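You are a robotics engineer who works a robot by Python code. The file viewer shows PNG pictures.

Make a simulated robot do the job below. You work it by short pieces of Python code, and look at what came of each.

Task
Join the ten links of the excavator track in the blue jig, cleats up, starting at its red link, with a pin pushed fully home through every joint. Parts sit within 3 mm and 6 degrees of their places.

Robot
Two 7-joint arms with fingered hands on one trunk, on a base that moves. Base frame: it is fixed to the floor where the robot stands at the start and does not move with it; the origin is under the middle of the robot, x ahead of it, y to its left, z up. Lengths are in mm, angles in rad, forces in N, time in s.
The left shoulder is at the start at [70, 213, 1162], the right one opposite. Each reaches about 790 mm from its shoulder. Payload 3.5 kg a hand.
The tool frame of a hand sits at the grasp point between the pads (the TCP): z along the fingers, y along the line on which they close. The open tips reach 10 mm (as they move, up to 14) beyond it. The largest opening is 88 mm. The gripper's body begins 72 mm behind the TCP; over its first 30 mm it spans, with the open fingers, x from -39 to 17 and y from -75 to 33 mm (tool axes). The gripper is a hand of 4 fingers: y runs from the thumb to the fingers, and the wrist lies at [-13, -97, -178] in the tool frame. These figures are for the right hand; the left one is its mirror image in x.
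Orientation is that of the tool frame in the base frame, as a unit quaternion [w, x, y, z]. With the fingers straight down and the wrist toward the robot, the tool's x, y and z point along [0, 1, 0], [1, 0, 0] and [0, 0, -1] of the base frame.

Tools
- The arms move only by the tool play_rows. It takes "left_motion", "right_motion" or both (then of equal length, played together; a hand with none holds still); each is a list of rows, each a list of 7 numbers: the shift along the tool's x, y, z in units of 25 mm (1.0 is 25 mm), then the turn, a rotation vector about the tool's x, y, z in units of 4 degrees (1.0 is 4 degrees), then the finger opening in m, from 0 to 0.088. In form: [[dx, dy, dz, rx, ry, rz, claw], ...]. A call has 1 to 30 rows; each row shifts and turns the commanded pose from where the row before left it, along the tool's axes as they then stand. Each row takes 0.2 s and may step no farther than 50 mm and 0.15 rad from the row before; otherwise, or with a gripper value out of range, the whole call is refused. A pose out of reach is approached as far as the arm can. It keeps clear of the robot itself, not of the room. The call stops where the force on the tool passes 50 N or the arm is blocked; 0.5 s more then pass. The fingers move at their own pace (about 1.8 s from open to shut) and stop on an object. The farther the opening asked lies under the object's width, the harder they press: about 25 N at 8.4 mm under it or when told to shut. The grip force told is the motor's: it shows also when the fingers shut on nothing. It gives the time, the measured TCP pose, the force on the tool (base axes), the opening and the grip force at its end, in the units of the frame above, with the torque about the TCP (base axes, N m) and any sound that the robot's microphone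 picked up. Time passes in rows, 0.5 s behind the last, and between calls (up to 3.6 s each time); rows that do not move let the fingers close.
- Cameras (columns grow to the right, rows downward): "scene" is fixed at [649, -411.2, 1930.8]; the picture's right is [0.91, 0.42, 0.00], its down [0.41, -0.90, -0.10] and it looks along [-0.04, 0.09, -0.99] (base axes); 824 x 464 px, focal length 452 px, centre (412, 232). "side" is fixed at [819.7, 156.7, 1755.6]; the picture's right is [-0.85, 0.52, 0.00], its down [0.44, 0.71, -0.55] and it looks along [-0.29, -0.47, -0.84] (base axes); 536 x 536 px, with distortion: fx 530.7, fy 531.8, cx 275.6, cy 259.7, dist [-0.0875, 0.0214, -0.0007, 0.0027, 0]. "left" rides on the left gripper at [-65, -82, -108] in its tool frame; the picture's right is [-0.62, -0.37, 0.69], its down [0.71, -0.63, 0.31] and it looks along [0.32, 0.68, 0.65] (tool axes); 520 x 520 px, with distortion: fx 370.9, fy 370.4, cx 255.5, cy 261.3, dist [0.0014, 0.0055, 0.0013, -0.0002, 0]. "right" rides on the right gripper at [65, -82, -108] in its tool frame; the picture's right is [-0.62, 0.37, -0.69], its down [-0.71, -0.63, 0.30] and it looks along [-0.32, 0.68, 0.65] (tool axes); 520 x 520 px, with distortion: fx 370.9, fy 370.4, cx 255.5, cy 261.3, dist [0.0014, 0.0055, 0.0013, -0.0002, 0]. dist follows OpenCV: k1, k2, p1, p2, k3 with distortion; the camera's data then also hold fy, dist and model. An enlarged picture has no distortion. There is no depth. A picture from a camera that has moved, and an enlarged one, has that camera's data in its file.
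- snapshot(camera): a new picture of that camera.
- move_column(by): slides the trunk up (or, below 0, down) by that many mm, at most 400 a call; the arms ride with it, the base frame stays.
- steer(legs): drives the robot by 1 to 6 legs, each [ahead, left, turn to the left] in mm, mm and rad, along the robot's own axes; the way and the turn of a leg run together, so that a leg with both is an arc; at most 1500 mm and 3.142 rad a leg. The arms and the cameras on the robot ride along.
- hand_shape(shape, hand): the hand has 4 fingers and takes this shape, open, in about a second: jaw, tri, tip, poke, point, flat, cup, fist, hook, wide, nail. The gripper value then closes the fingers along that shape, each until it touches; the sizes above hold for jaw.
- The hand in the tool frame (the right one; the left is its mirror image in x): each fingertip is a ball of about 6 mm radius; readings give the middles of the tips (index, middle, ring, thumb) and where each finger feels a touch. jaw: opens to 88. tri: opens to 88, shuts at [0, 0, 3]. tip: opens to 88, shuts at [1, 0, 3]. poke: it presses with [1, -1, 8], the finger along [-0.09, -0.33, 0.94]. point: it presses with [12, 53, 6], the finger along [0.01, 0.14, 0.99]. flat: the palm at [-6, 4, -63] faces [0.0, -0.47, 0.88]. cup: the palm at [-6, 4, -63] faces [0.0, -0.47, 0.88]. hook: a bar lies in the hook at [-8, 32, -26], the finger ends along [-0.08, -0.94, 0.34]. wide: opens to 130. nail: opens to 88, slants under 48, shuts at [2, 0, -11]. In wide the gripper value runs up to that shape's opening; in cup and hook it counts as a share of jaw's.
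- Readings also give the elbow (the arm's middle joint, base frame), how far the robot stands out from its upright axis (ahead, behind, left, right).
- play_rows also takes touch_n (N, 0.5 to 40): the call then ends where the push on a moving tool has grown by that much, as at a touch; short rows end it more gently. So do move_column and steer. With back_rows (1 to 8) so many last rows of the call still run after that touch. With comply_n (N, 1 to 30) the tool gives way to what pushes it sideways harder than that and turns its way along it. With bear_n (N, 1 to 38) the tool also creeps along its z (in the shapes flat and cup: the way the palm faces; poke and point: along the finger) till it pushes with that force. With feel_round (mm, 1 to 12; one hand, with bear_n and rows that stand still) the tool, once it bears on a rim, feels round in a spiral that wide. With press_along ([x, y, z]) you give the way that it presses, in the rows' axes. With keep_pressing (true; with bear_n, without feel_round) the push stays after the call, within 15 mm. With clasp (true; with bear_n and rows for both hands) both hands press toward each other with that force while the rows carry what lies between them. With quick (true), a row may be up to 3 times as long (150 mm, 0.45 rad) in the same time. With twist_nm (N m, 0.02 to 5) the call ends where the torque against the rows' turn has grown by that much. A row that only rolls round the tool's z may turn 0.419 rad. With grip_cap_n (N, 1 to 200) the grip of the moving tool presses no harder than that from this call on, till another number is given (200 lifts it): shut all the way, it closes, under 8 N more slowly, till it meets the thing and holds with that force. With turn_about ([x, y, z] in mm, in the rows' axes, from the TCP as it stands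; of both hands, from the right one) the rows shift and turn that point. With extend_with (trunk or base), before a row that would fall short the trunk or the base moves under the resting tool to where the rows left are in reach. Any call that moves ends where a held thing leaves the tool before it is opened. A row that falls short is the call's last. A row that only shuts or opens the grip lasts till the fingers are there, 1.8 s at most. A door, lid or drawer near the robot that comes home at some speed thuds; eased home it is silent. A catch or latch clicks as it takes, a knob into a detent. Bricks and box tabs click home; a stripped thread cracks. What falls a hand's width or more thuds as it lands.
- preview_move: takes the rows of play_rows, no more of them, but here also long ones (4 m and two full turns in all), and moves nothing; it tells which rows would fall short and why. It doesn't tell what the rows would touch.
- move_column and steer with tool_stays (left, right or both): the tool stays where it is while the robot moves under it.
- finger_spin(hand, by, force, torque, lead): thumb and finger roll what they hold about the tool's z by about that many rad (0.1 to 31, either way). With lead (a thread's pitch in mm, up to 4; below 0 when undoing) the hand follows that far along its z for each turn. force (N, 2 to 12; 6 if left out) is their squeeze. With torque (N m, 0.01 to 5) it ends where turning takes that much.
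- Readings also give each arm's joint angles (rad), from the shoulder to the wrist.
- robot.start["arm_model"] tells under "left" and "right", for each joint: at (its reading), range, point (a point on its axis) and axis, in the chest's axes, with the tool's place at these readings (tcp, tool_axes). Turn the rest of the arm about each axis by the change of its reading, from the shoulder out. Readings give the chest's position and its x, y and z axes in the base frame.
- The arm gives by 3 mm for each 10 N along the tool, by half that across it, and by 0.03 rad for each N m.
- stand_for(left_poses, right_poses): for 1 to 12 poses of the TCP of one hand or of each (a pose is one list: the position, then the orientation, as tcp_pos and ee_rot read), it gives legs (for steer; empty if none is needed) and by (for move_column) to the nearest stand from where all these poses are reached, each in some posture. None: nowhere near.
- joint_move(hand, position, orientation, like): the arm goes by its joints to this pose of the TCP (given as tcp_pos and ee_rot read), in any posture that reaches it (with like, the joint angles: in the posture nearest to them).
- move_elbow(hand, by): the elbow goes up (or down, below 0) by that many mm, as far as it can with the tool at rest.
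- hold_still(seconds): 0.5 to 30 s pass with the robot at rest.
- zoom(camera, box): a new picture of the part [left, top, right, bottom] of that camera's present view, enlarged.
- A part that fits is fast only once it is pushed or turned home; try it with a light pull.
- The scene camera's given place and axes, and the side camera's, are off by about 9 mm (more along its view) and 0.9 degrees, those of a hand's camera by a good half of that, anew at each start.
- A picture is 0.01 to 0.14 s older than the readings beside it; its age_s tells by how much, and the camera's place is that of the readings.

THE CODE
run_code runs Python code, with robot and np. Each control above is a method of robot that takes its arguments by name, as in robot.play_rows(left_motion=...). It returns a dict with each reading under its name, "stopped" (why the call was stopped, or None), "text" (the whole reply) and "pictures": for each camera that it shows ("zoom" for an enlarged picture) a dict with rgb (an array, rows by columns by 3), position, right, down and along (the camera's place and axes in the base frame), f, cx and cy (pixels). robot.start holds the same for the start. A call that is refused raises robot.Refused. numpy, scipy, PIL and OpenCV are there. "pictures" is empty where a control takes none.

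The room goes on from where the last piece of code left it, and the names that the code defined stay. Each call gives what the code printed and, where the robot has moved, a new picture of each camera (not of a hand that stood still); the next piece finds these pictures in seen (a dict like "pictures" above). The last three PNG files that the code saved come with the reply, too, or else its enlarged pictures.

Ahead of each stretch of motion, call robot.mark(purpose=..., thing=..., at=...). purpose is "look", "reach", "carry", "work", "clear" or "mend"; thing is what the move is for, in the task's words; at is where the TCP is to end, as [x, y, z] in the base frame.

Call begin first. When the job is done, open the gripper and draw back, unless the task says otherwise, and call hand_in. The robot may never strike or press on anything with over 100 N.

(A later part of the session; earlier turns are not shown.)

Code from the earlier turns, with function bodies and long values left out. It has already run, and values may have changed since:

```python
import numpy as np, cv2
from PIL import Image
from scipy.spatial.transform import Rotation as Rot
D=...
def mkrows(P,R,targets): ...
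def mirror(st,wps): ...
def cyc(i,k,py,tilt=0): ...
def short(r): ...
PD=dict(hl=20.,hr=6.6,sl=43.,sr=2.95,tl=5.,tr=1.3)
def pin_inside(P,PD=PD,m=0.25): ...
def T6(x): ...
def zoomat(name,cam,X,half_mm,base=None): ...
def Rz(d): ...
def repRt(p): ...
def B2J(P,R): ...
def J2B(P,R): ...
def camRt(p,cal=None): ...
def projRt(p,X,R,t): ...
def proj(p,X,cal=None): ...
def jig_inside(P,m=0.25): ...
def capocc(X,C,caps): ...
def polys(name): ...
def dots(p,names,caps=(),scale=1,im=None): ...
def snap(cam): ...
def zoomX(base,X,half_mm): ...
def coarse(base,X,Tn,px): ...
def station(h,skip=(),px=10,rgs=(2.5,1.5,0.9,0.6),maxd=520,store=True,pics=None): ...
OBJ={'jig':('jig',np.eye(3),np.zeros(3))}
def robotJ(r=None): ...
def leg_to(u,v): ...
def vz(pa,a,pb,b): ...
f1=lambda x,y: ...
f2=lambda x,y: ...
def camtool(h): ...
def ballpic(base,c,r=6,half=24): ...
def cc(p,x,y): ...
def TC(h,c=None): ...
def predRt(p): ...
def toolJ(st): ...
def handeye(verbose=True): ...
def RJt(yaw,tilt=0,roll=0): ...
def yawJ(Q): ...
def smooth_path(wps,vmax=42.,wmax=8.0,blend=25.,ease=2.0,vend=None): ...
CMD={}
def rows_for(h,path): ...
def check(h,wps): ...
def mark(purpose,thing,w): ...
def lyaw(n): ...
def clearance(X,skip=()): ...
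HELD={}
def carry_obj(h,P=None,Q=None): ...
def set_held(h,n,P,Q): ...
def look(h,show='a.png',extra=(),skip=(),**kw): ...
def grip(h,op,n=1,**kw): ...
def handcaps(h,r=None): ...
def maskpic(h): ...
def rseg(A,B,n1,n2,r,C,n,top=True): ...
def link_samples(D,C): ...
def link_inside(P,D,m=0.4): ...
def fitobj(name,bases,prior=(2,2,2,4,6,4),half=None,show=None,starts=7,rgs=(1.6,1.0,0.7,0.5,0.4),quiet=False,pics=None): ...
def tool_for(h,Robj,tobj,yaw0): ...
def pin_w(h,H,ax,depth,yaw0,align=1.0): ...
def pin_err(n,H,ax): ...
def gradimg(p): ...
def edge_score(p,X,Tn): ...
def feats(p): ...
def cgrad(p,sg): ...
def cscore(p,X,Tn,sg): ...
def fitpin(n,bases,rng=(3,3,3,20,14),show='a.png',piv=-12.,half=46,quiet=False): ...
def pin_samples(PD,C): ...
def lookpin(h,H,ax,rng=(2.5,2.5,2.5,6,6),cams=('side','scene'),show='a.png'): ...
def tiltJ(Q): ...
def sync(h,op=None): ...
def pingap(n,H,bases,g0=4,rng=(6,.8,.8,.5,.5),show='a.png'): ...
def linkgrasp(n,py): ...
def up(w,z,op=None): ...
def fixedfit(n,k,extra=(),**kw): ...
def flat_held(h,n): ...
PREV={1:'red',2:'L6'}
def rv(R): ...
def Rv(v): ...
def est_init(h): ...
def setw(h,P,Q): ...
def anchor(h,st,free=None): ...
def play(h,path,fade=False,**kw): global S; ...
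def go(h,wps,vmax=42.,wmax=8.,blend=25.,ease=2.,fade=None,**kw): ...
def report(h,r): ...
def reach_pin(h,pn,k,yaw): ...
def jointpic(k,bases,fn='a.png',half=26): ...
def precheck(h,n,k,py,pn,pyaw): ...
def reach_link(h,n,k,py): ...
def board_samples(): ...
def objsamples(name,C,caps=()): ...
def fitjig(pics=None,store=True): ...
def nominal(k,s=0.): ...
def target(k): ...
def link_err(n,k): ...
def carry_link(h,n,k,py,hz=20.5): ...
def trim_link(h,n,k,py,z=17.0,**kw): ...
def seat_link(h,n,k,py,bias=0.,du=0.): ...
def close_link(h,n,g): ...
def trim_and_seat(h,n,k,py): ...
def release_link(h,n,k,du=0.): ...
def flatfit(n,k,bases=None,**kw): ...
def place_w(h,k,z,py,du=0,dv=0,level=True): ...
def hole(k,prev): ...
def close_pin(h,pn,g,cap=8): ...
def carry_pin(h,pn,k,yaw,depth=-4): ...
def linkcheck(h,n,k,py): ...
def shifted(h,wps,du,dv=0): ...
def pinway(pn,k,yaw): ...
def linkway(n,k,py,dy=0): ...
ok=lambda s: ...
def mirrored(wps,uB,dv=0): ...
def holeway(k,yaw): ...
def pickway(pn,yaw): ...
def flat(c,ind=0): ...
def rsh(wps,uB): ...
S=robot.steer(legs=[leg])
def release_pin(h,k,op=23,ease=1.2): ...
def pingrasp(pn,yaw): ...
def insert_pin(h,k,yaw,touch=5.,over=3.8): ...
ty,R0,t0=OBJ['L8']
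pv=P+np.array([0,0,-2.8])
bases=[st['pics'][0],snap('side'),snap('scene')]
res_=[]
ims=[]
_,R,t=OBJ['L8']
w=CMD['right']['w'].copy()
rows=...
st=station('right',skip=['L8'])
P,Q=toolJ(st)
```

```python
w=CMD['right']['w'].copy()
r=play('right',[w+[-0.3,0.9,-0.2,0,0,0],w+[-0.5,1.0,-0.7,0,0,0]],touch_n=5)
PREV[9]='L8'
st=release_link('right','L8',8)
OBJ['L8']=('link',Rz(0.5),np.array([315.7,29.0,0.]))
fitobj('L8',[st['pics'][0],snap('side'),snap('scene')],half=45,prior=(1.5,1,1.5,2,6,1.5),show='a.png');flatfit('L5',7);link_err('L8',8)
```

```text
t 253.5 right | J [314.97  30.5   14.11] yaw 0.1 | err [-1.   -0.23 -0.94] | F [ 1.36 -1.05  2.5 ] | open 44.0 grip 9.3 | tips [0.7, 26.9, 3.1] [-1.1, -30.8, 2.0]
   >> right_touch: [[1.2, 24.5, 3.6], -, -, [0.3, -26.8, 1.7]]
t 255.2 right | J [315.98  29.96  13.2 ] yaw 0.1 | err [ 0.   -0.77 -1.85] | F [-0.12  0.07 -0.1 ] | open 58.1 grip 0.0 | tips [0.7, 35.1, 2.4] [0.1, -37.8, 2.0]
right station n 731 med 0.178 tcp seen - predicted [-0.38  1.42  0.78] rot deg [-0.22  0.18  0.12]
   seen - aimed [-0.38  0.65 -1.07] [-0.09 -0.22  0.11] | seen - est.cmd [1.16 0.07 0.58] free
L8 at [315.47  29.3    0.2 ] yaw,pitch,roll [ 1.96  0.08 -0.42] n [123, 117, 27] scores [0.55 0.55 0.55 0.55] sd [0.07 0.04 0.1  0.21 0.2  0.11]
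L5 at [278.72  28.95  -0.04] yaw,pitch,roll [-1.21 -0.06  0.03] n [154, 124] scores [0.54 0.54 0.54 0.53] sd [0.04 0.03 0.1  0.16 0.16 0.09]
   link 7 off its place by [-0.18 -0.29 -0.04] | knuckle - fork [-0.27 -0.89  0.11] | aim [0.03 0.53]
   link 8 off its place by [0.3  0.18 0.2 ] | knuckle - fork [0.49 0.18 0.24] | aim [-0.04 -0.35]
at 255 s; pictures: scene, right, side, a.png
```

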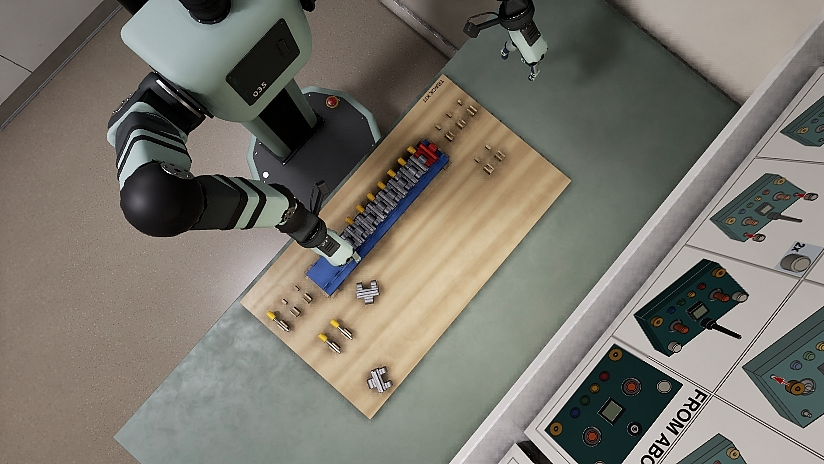

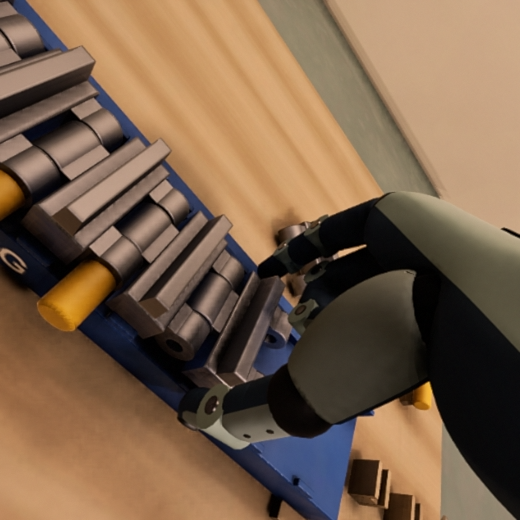

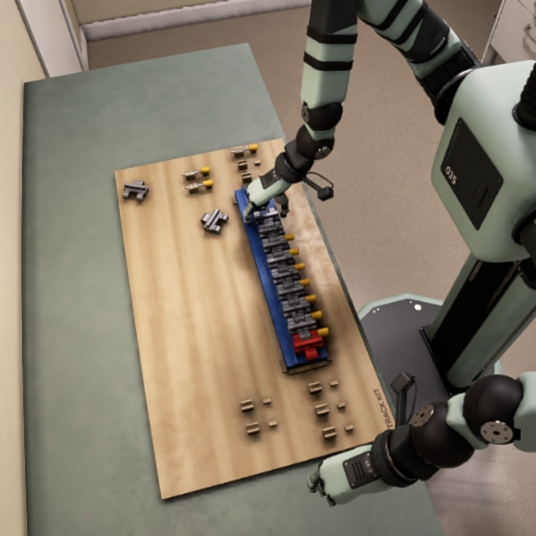

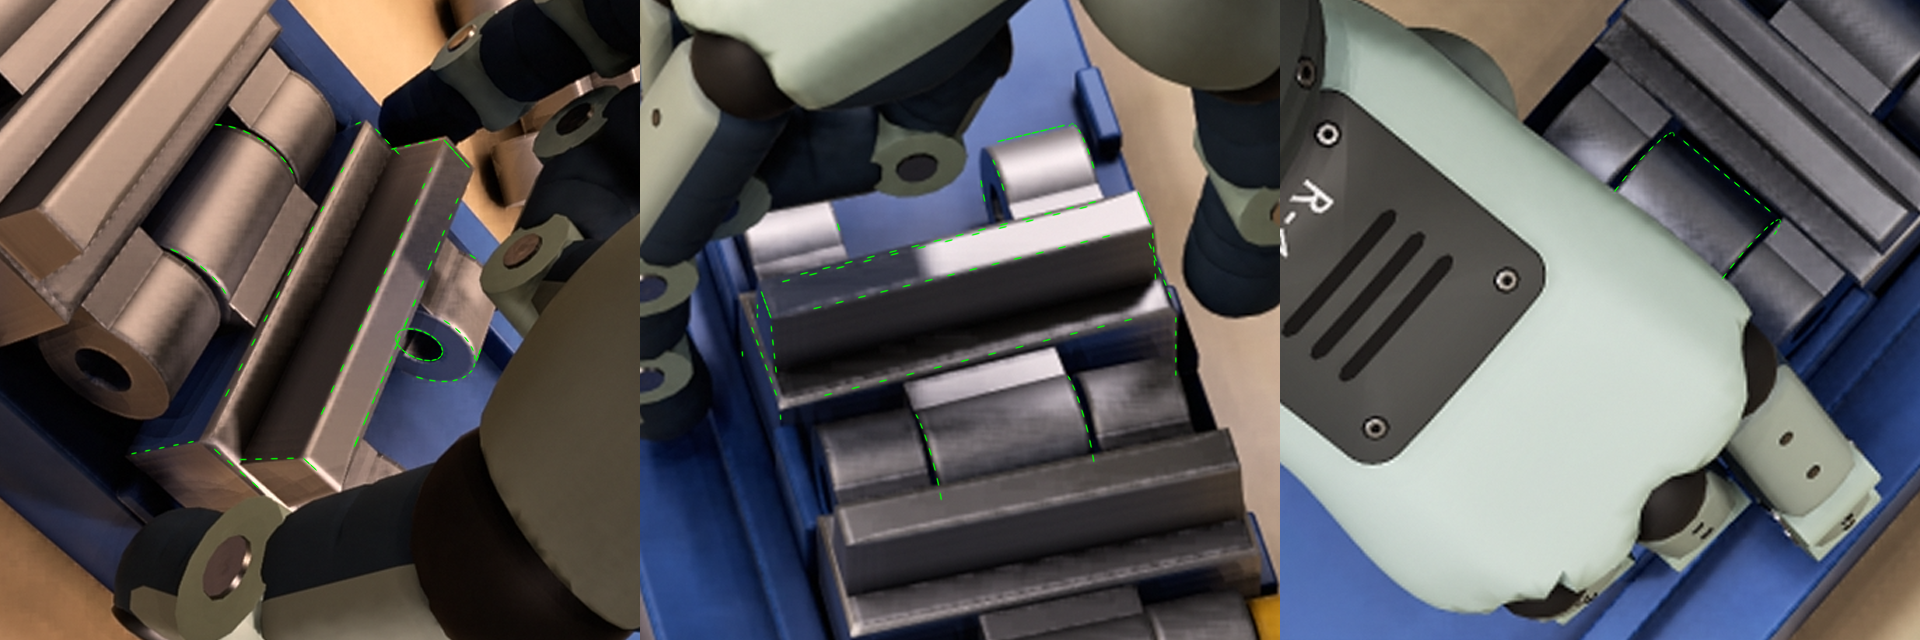

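```python
g,st=reach_pin('right','P7',8,-90)
fitjig();flatfit('L3',6);flatfit('L5',7);flatfit('L8',8)
jointpic(7.3,[snap('side'),snap('scene')],'b.png',half=55)
print(g,CMD['right']['w'])
```

```text
t 258.9 right | J [538.34  -1.03  -5.89] yaw -90.1 | err [-0.25 -0.95 -2.18] | F [-0.88 -0.89 -0.2 ] | open 25.5 grip 0.0 | tips [0.5, 19.0, 3.5] [-0.3, -18.9, 2.2]
right station n 64 med 0.103 tcp seen - predicted [ 1.22 -0.11  0.71] rot deg [-0.18  0.02  0.19]
   seen - aimed [ 0.97 -1.06 -1.47] [0.26 0.21 0.12] | seen - est.cmd [ 0.97 -1.06 -1.47] free
   pin in tool [14.36 -0.93  0.3 ]
jig: left end [0.09 0.57] right end [0.09 0.08] yaw -0.07 1183
L3 at [242.58  30.17   0.04] yaw,pitch,roll [-0.46  0.03 -0.05] n [153, 150] scores [0.56 0.56 0.56 0.55] sd [0.04 0.03 0.08 0.16 0.12 0.08]
   link 6 off its place by [0.06 0.89 0.04] | knuckle - fork [ 0.91 -0.09 -0.17] | aim [-0.22  0.61]
L5 at [278.76  28.92   0.14] yaw,pitch,roll [-1.15  0.07  0.  ] n [152, 156] scores [0.55 0.55 0.55 0.55] sd [0.04 0.03 0.09 0.13 0.15 0.08]
   link 7 off its place by [-0.05 -0.32  0.14] | knuckle - fork [-0.1  -0.74  0.13] | aim [0.01 0.42]
L8 at [315.33  29.39   0.02] yaw,pitch,roll [ 1.8   0.17 -0.03] n [149, 157] scores [0.6 0.6 0.6 0.6] sd [0.04 0.03 0.08 0.14 0.15 0.08]
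   link 8 off its place by [0.24 0.19 0.02] | knuckle - fork [ 0.29  0.27 -0.04] | aim [-0.01 -0.36]
[538.6   -0.08  -3.71 -90.     0.    26.  ] [539.56  -1.14  -5.18 -89.88   0.26  26.  ]
at 259 s; pictures: scene, right, side, b.png
```

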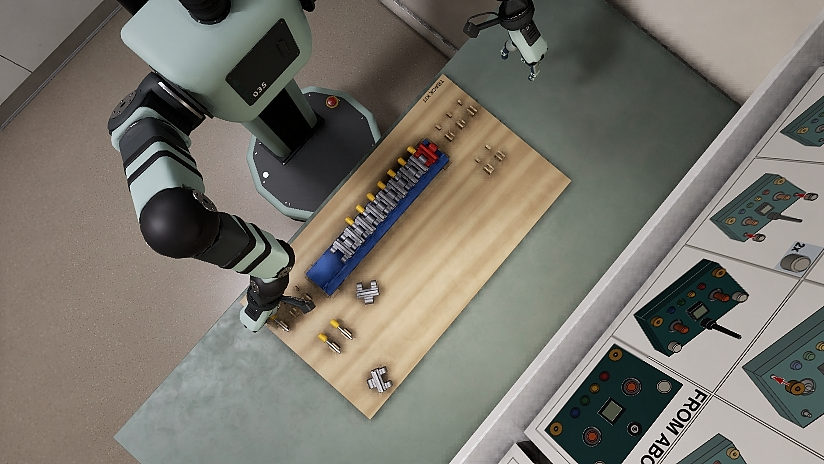

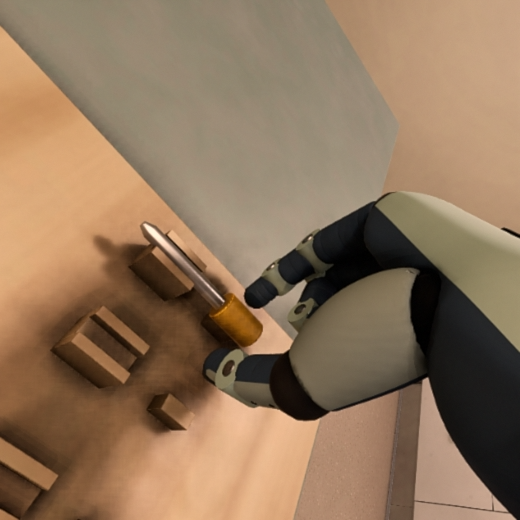

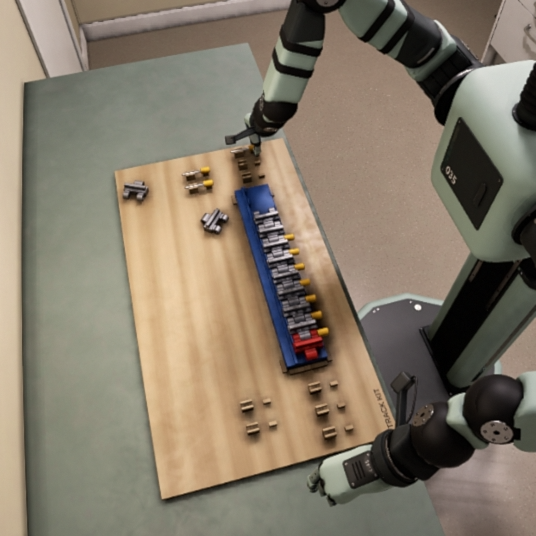

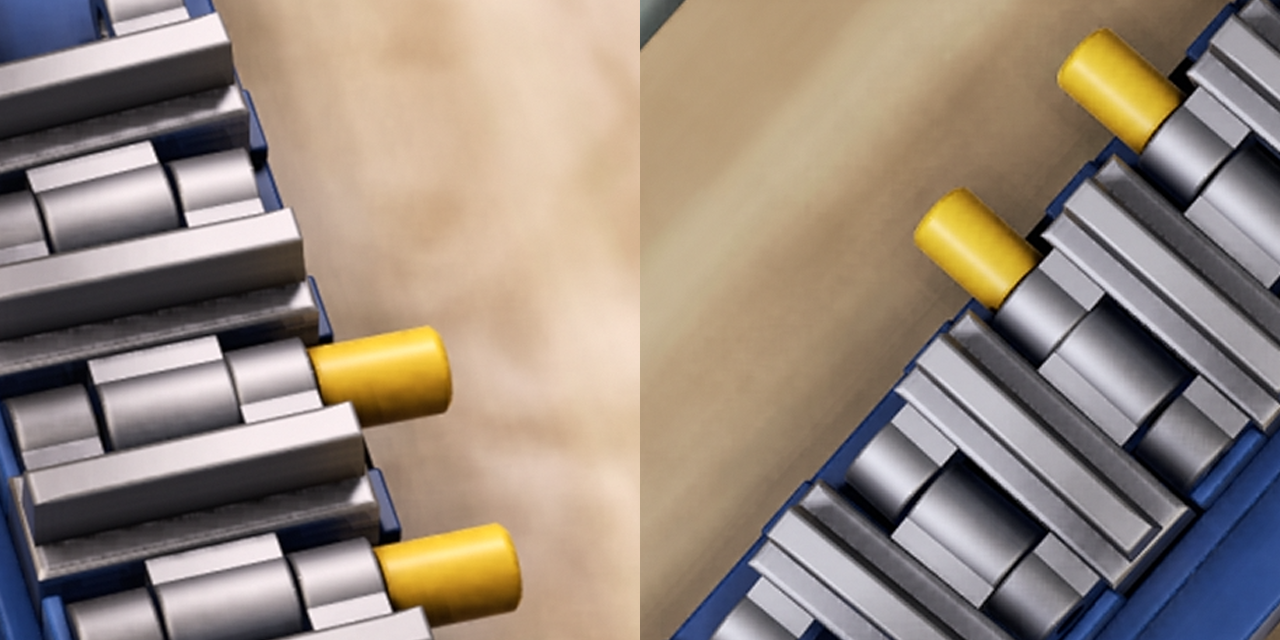

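```python
jointpic(7,[snap('side'),snap('scene')],'b.png',half=20)
close_pin('right','P7',g)
assert S['right_finger_force']>5 and S['right_touch'][0] is not None
H,st=carry_pin('right','P7',8,-90)
```

```text
t 261.0 right | J [538.73  -0.91  -4.07] yaw -90.1 | err [-0.83  0.22  0.17] | F [ 0.9  -0.56  0.6 ] | open 7.3 grip 7.8 | tips [0.8, 7.9, 4.0] [0.4, -12.4, 1.7]
   >> right_touch: [[1.0, 4.9, 2.6], -, -, [0.1, -8.1, 3.3]]
   in tool [14.35 -0.3   1.23]
t 264.3 right | J [296.37 -55.45   9.05] yaw -90.1 | err [-0.25 -0.22 -0.63] | F [0.05 0.54 0.3 ] | open 7.1 grip 7.8 | tips [1.0, 8.0, 3.0] [0.4, -12.4, 1.7]
   >> right_touch: [[1.0, 4.4, 2.3], -, -, [0.1, -8.1, 3.4]]
right station n 513 med 0.122 tcp seen - predicted [0.35 0.62 0.19] rot deg [-0.04 -0.11 -0.02]
   seen - aimed [ 0.1   0.4  -0.44] [-0.17  0.1  -0.09] | seen - est.cmd [ 0.1   0.4  -0.44] free
P7 at [294.42 -41.22   7.51] dir [-1.79 -0.17] x [-0.73  1.59 -0.52  2.01 -0.27] scores [(62, 0.58), (58, 0.22), (61, 0.41)]
   in tool [13.61 -2.31  1.7 ]
   tip - hole [-3.41 -4.36 -0.86] head gap 47.66 axis off (u,z) deg [-2.66 -0.17]
at 264 s; pictures: scene, right, side, b.png, a.png
```

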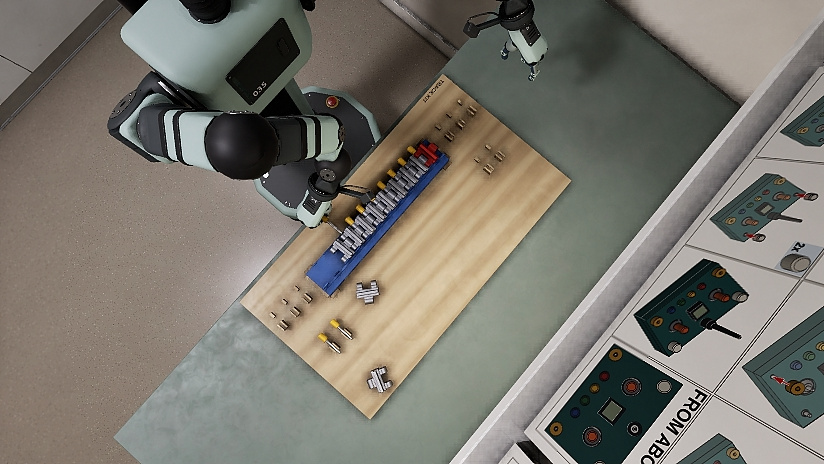

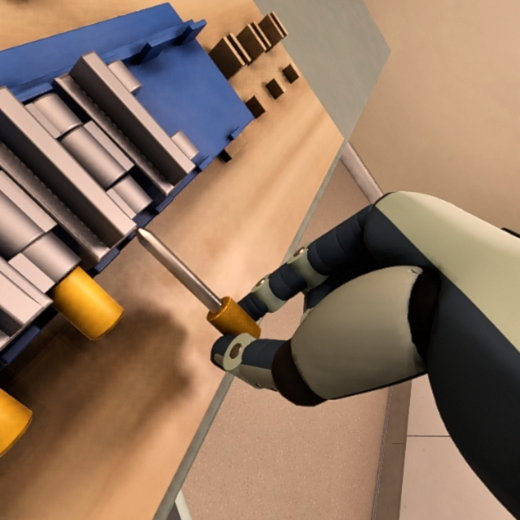

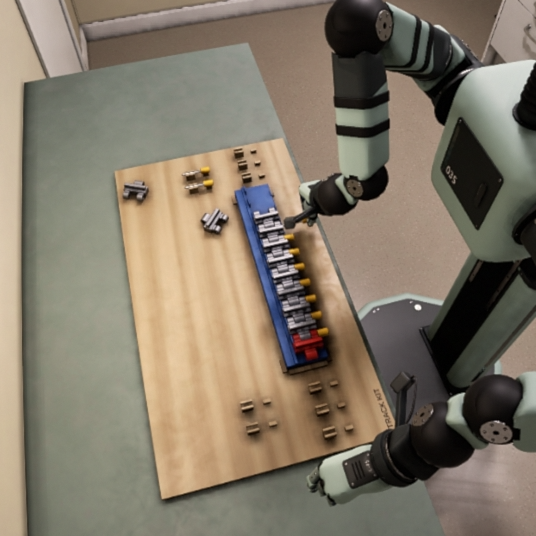

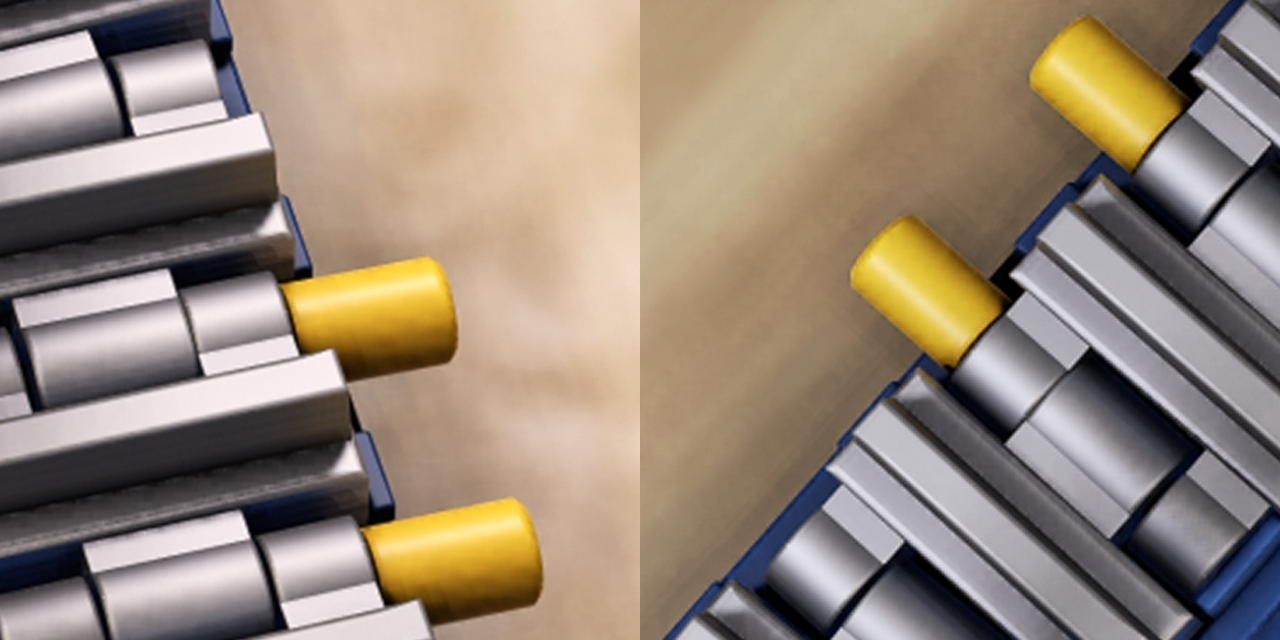

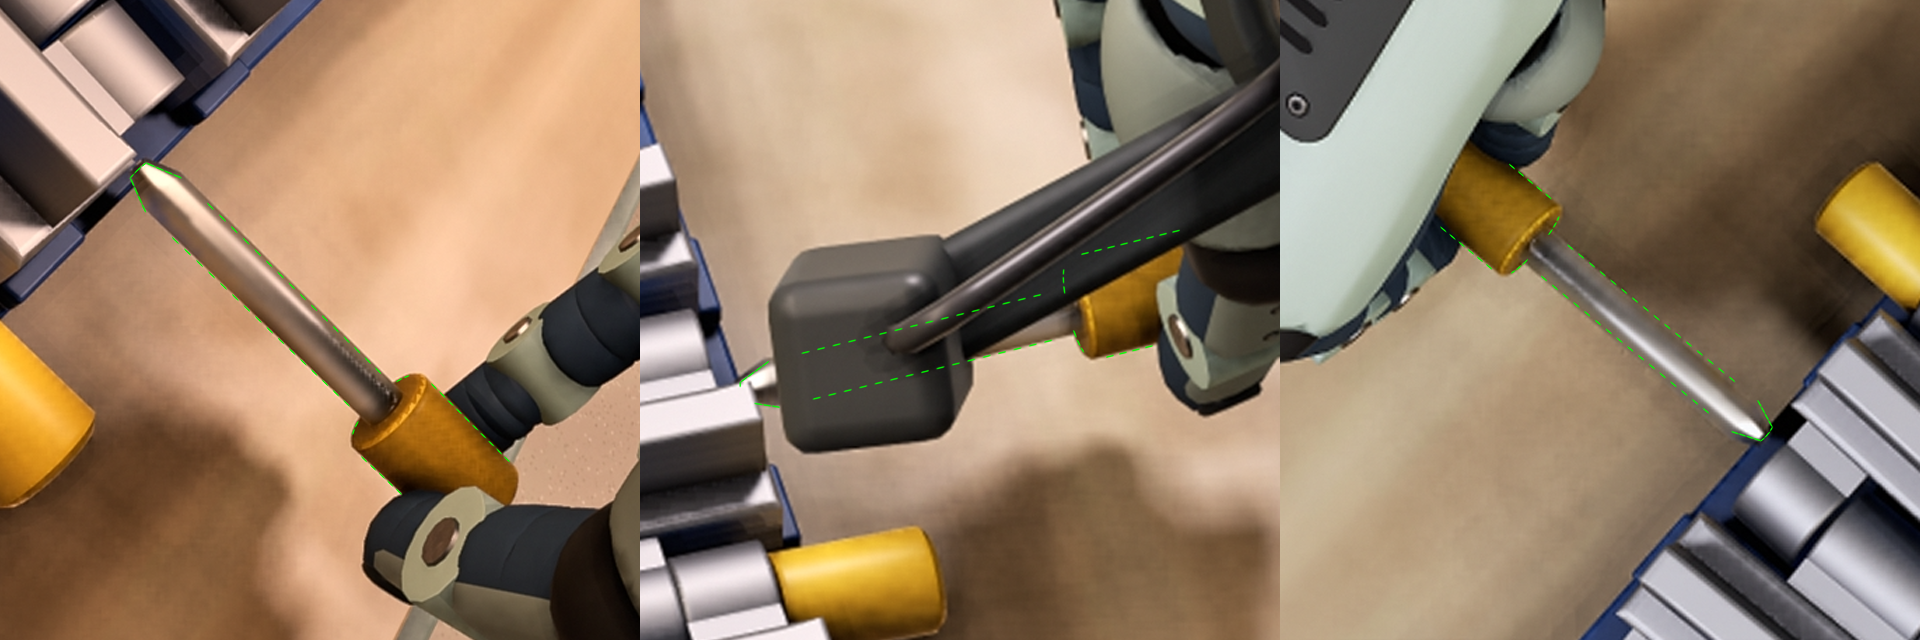

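```python
a=pin_w('right',H,hole(8,PREV[8])[1],-3.8,-90);print(a,CMD['right']['w'])
def insert_pin(h,k,yaw,touch=5.,over=3.8,pre=()):
    H,ax=hole(k,PREV[k]);n=HELD[h][0];mark('work','pin %d'%k,pin_w(h,H,ax,PD['sl'],yaw));a=pin_w(h,H,ax,0,yaw);L_=PD['sl'];d6=np.r_[ax,0,0,0]
    r=play(h,[a+d6*d for d in list(pre)+[-2.8,-1.4,0.8,4,9,14,19,24,29,33,36.5,39.5,42]+list(np.arange(L_+0.5,L_+over+.1,1.1))],touch_n=touch)
    st=station(h,skip=[n]);anchor(h,st,free=False);P,Q=toolJ(st);carry_obj(h,P,Q);pin_err(n,H,ax)
    jointpic(k,[st['pics'][0],snap('side'),snap('scene')]);return st
st=insert_pin('right',8,-90,pre=[-3.8])
```

```text
[297.43 -54.38   9.95 -92.74  -0.     0.  ] [296.72 -54.83   9.24 -90.09  -0.17   0.  ]
t 266.2 right | J [296.46 -49.11  11.17] yaw -92.5 | err [ -1.73 -45.62   1.23] | F [-0.28  0.23  1.2 ] | open 7.0 grip 8.2 | tips [1.3, 6.9, 1.9] [1.1, -11.0, 2.6]
   >> right_touch: [[0.8, 6.0, 2.9], -, -, [0.8, -7.0, 1.5]]
   >> stopped in row 7 (right hand): the force on the tool changed by as much as was asked; the commanded pose now lies on the row's line, as far along as the tool got
right station n 516 med 0.141 tcp seen - predicted [ 0.44  1.06 -0.83] rot deg [-0.13 -0.05 -0.04]
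   seen - aimed [ 0.44  1.06 -0.83] [-0.14 -0.33 -0.04] | seen - est.cmd [ 0.44  1.06 -0.83] 
   tip - hole [-0.78  2.54  0.66] head gap 40.77 axis off (u,z) deg [-0.21  0.27]
at 266 s; pictures: scene, right, side, a.png
```

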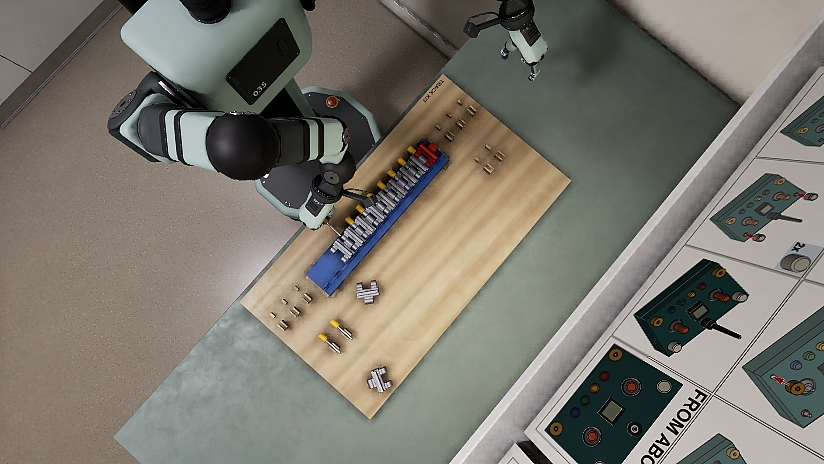

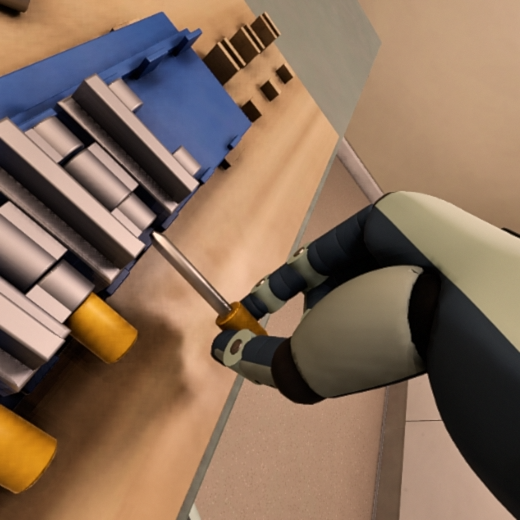

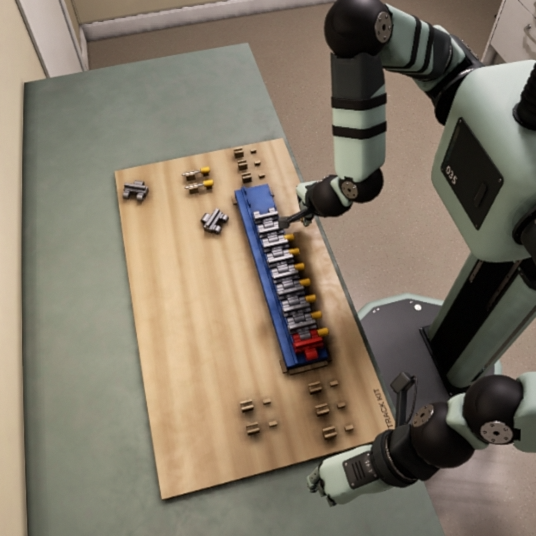

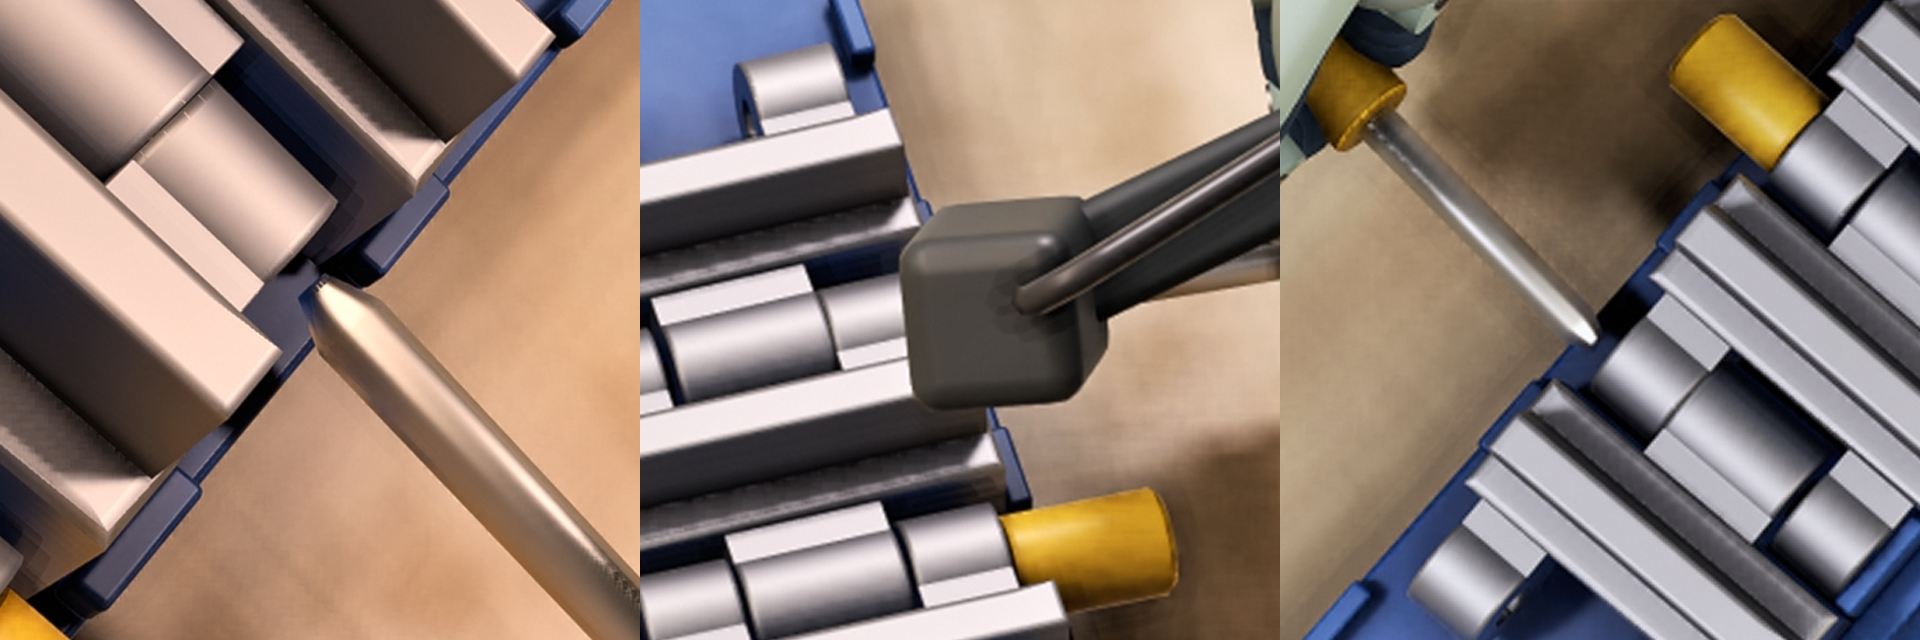

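```python
flatfit('L3',6);flatfit('L5',7,[st['pics'][0],snap('scene')]);flatfit('L8',8,[st['pics'][0],snap('scene'),snap('side')])
H,ax=hole(8,PREV[8])
n,Rr,tr=HELD['right'];HELD['right']=(n,Rr,tr+np.array([-4.5,0,0]))
st=lookpin('right',H,ax,rng=(3.5,3.5,3.5,12,10))
print(H,S['right_touch'],S['right_fingertips'])
```

```text
L3 at [242.59  30.17   0.12] yaw,pitch,roll [-0.4   0.03 -0.02] n [152, 150] scores [0.54 0.54 0.53 0.53] sd [0.04 0.04 0.09 0.14 0.12 0.09]
   link 6 off its place by [0.07 0.89 0.12] | knuckle - fork [ 0.93 -0.11 -0.08] | aim [-0.22  0.61]
L5 at [278.69  30.09  -0.15] yaw,pitch,roll [ 0.24 -0.03  0.19] n [120, 153] scores [0.58 0.58 0.58 0.58] sd [0.04 0.03 0.07 0.19 0.11 0.08]
   link 7 off its place by [-0.14  0.82 -0.15] | knuckle - fork [-0.21 -0.06 -0.27] | aim [0.02 0.43]
L8 at [315.27  29.84   0.02] yaw,pitch,roll [ 0.81  0.26 -0.1 ] n [131, 157, 149] scores [0.59 0.59 0.59 0.59] sd [0.04 0.03 0.05 0.13 0.1  0.07]
   link 8 off its place by [0.19 0.66 0.02] | knuckle - fork [ 0.33 -0.54  0.24] | aim [-0.03  0.52]
right station n 567 med 0.123 tcp seen - predicted [ 0.48  1.09 -0.76] rot deg [-0.21 -0.09 -0.01]
   seen - aimed [0.04 0.03 0.07] [-0.1  -0.37  0.03] | seen - est.cmd [ 0.48  1.09 -0.76] free
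P7 at [296.85 -38.87   8.54] dir [3.05 0.07] x [-0.03 -1.3  -0.18 -2.42  0.14] scores [(59, 0.58), (54, 0.2), (53, 0.36)]
   in tool [ 9.13 -0.5   1.9 ]
   tip - hole [ 2.23 -3.62  0.34] head gap 46.86 axis off (u,z) deg [3.23 0.07]
[296.92   8.     8.25] [[0.8, 6.0, 2.9], None, None, [0.8, -7.0, 1.5]] [[1.3, 6.9, 1.9], [-7.3, -1.5, -48.4], [-20.6, -4.0, -55.3], [1.1, -11.0, 2.6]]
at 266 s; pictures: a.png
```

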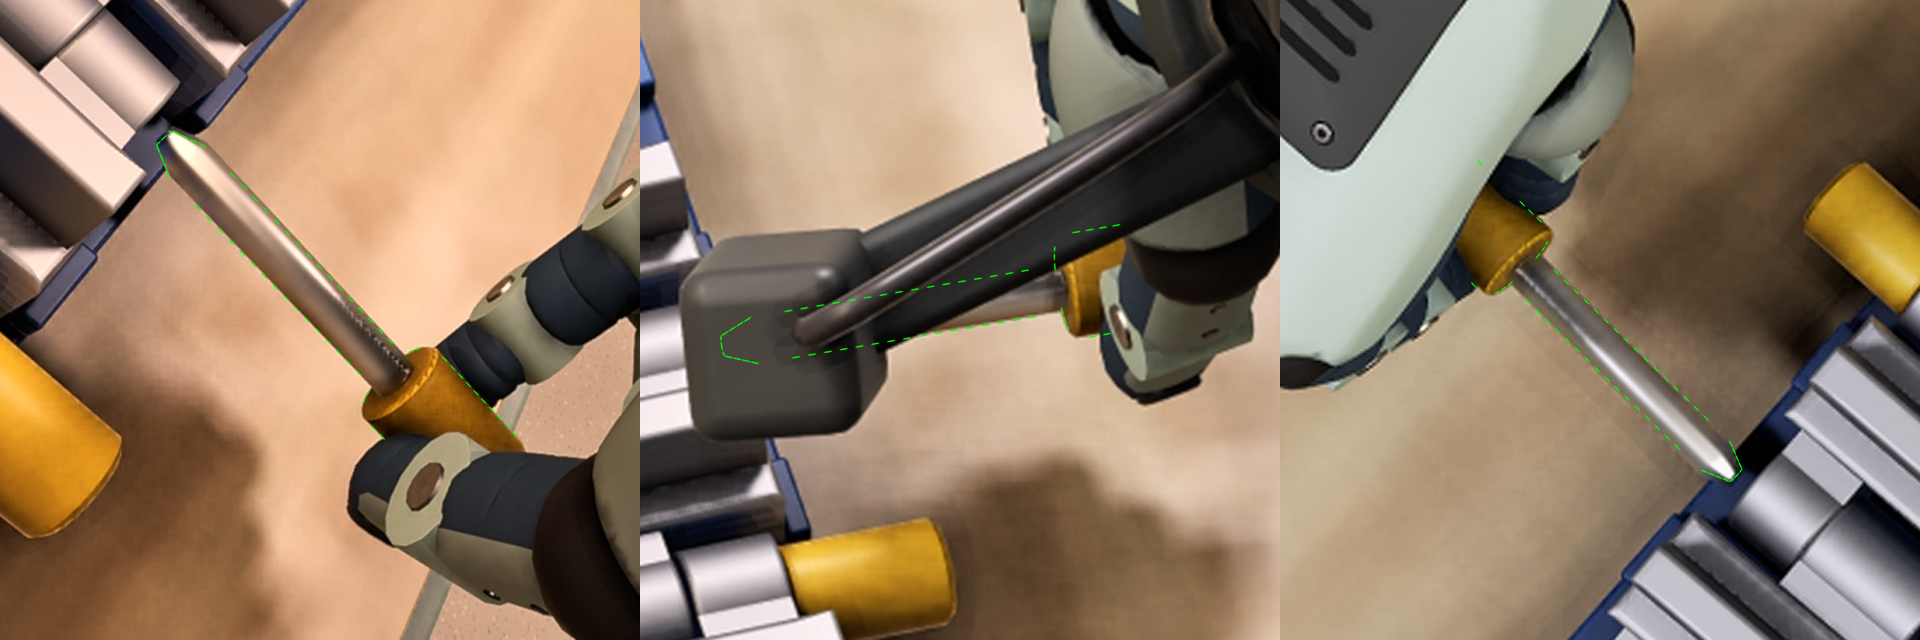

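```python
a=pin_w('right',H,ax,-1.8,-90);w=CMD['right']['w'].copy();print(a,w)
mark('mend','pin 8',a)
r=play('right',[(w+a)/2+[0,-0.4,0,0,0,0],a])
st=lookpin('right',H,ax,rng=(2,2,2,6,6))
```

```text
[297.68 -46.23  10.13 -89.28   0.14   0.  ] [296.94 -48.02  10.42 -92.51   0.2    0.  ]
t 266.8 right | J [296.46 -45.95  11.27] yaw -89.4 | err [-1.22  0.29  1.14] | F [-0.1  -0.03 -0.2 ] | open 7.0 grip 7.8 | tips [1.3, 6.9, 1.9] [0.5, -10.8, 2.7]
   >> right_touch: [[0.3, 6.5, 1.9], -, -, [0.2, -6.8, 1.8]]
right station n 597 med 0.111 tcp seen - predicted [ 0.96 -0.23 -0.77] rot deg [-0.18 -0.04 -0.09]
   seen - aimed [-0.26  0.05  0.38] [-0.    0.24 -0.18] | seen - est.cmd [-0.26  0.05  0.38] free
P7 at [296.3  -36.78   9.12] dir [-0.26 -0.61] x [0.27 0.47 0.62 0.26 0.61] scores [(59, 0.59), (55, 0.2), (51, 0.37)]
   in tool [ 9.41 -1.02  1.41]
   tip - hole [-0.82 -1.48  0.41] head gap 44.77 axis off (u,z) deg [-0.09 -0.61]
at 267 s; pictures: scene, right, side, a.png
```

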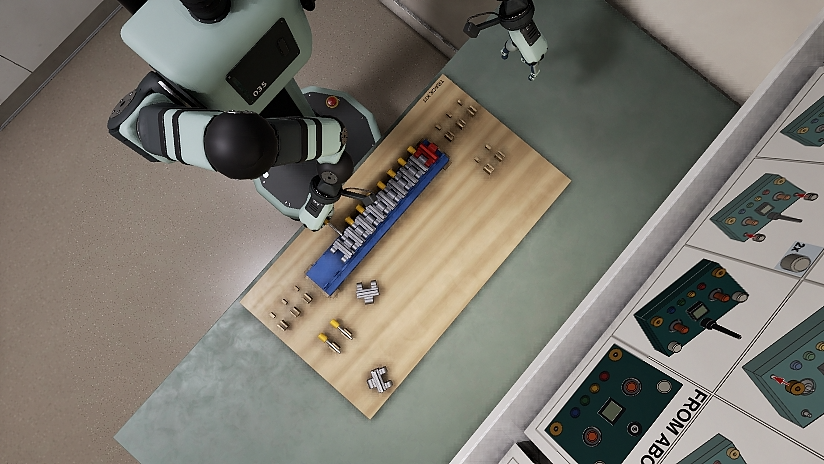

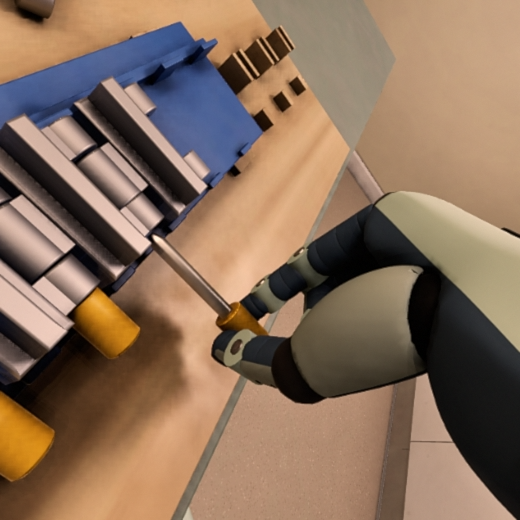

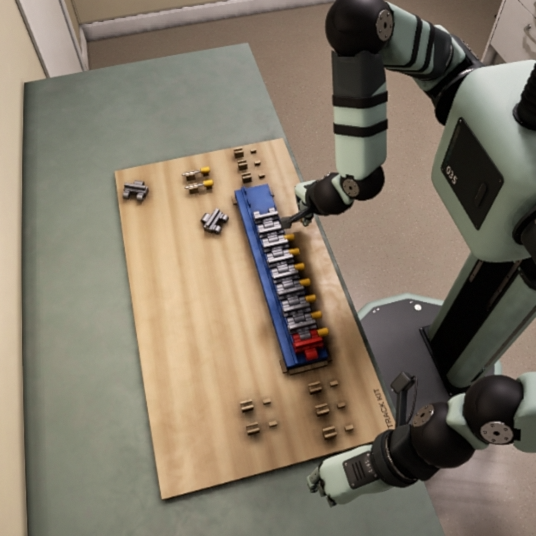

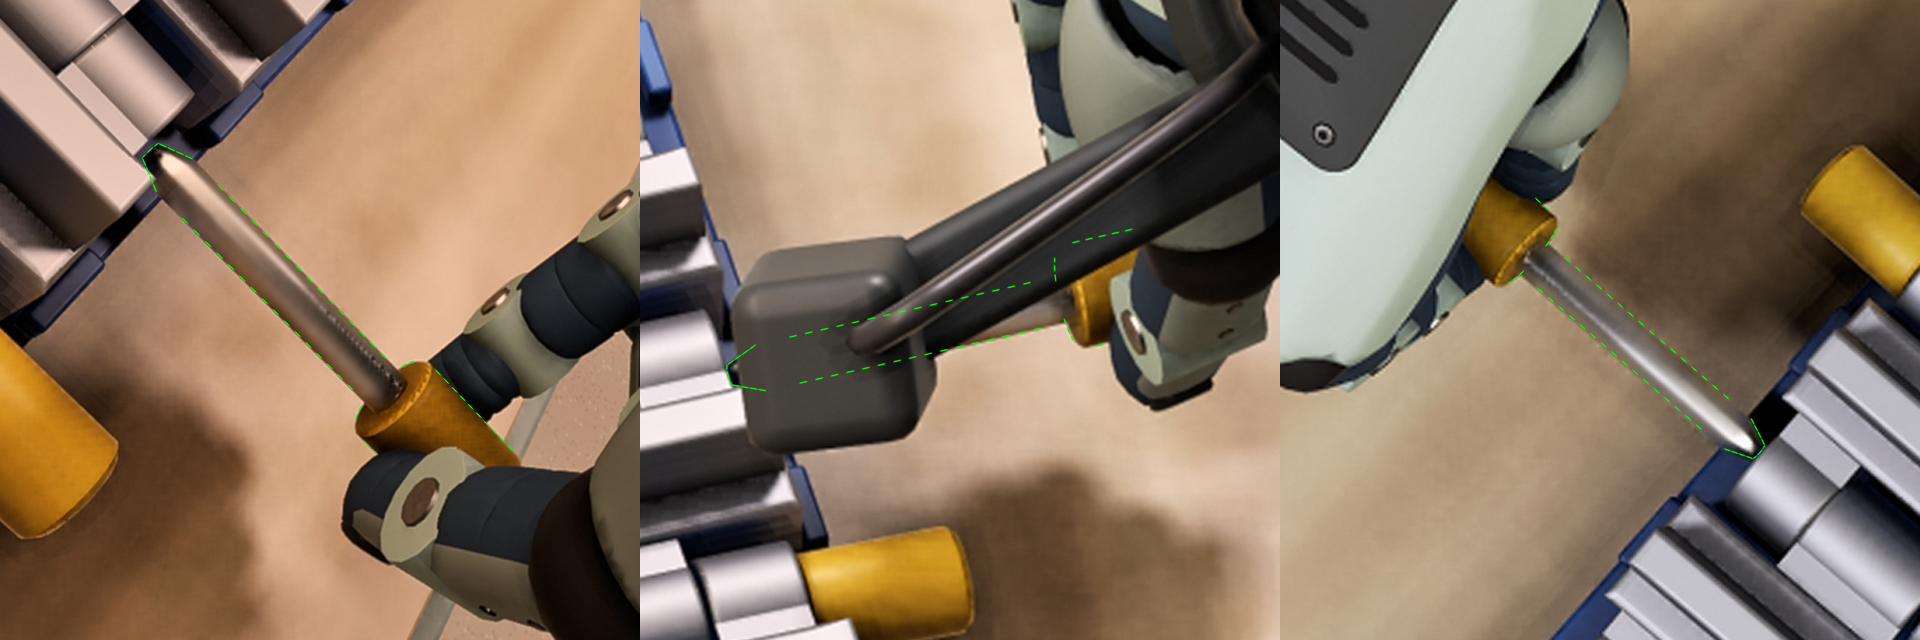

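```python
a=pin_w('right',H,ax,0,-89.4);d6=np.r_[ax,0,0,0];print(a)
mark('work','pin 8',a+d6*37.5)
r=play('right',[a+d6*d+np.array([-0.2,0,0,0,0,0]) for d in[-0.5,1.5,4,8,13,18,23,28,32,35,37.5]],touch_n=4)
st=station('right',skip=['P7']);anchor('right',st,free=False);P,Q=toolJ(st);carry_obj('right',P,Q);pin_err('P7',H,ax)
jointpic(7.7,[st['pics'][0],snap('side'),snap('scene')],half=35)
```

```text
[298.16 -44.72   9.54 -89.54   0.74   0.  ]
t 269.5 right | J [298.26  -7.81   8.86] yaw -89.4 | err [ 0.42 -0.59 -0.68] | F [-0.42  0.71  0.  ] | open 7.0 grip 8.2 | tips [1.3, 6.9, 1.9] [0.5, -10.8, 2.7]
   >> right_touch: [[0.5, 6.5, 3.1], -, -, [0.1, -7.2, 2.3]]
right station n 822 med 0.132 tcp seen - predicted [0.34 0.19 0.2 ] rot deg [-0.03 -0.15  0.09]
   seen - aimed [ 0.76 -0.4  -0.48] [0.12 0.09 0.26] | seen - est.cmd [ 0.63 -0.37 -0.29] 
   tip - hole [ 0.2  37.1  -0.37] head gap 6.20 axis off (u,z) deg [-0.26  0.12]
at 270 s; pictures: scene, right, side, a.png
```

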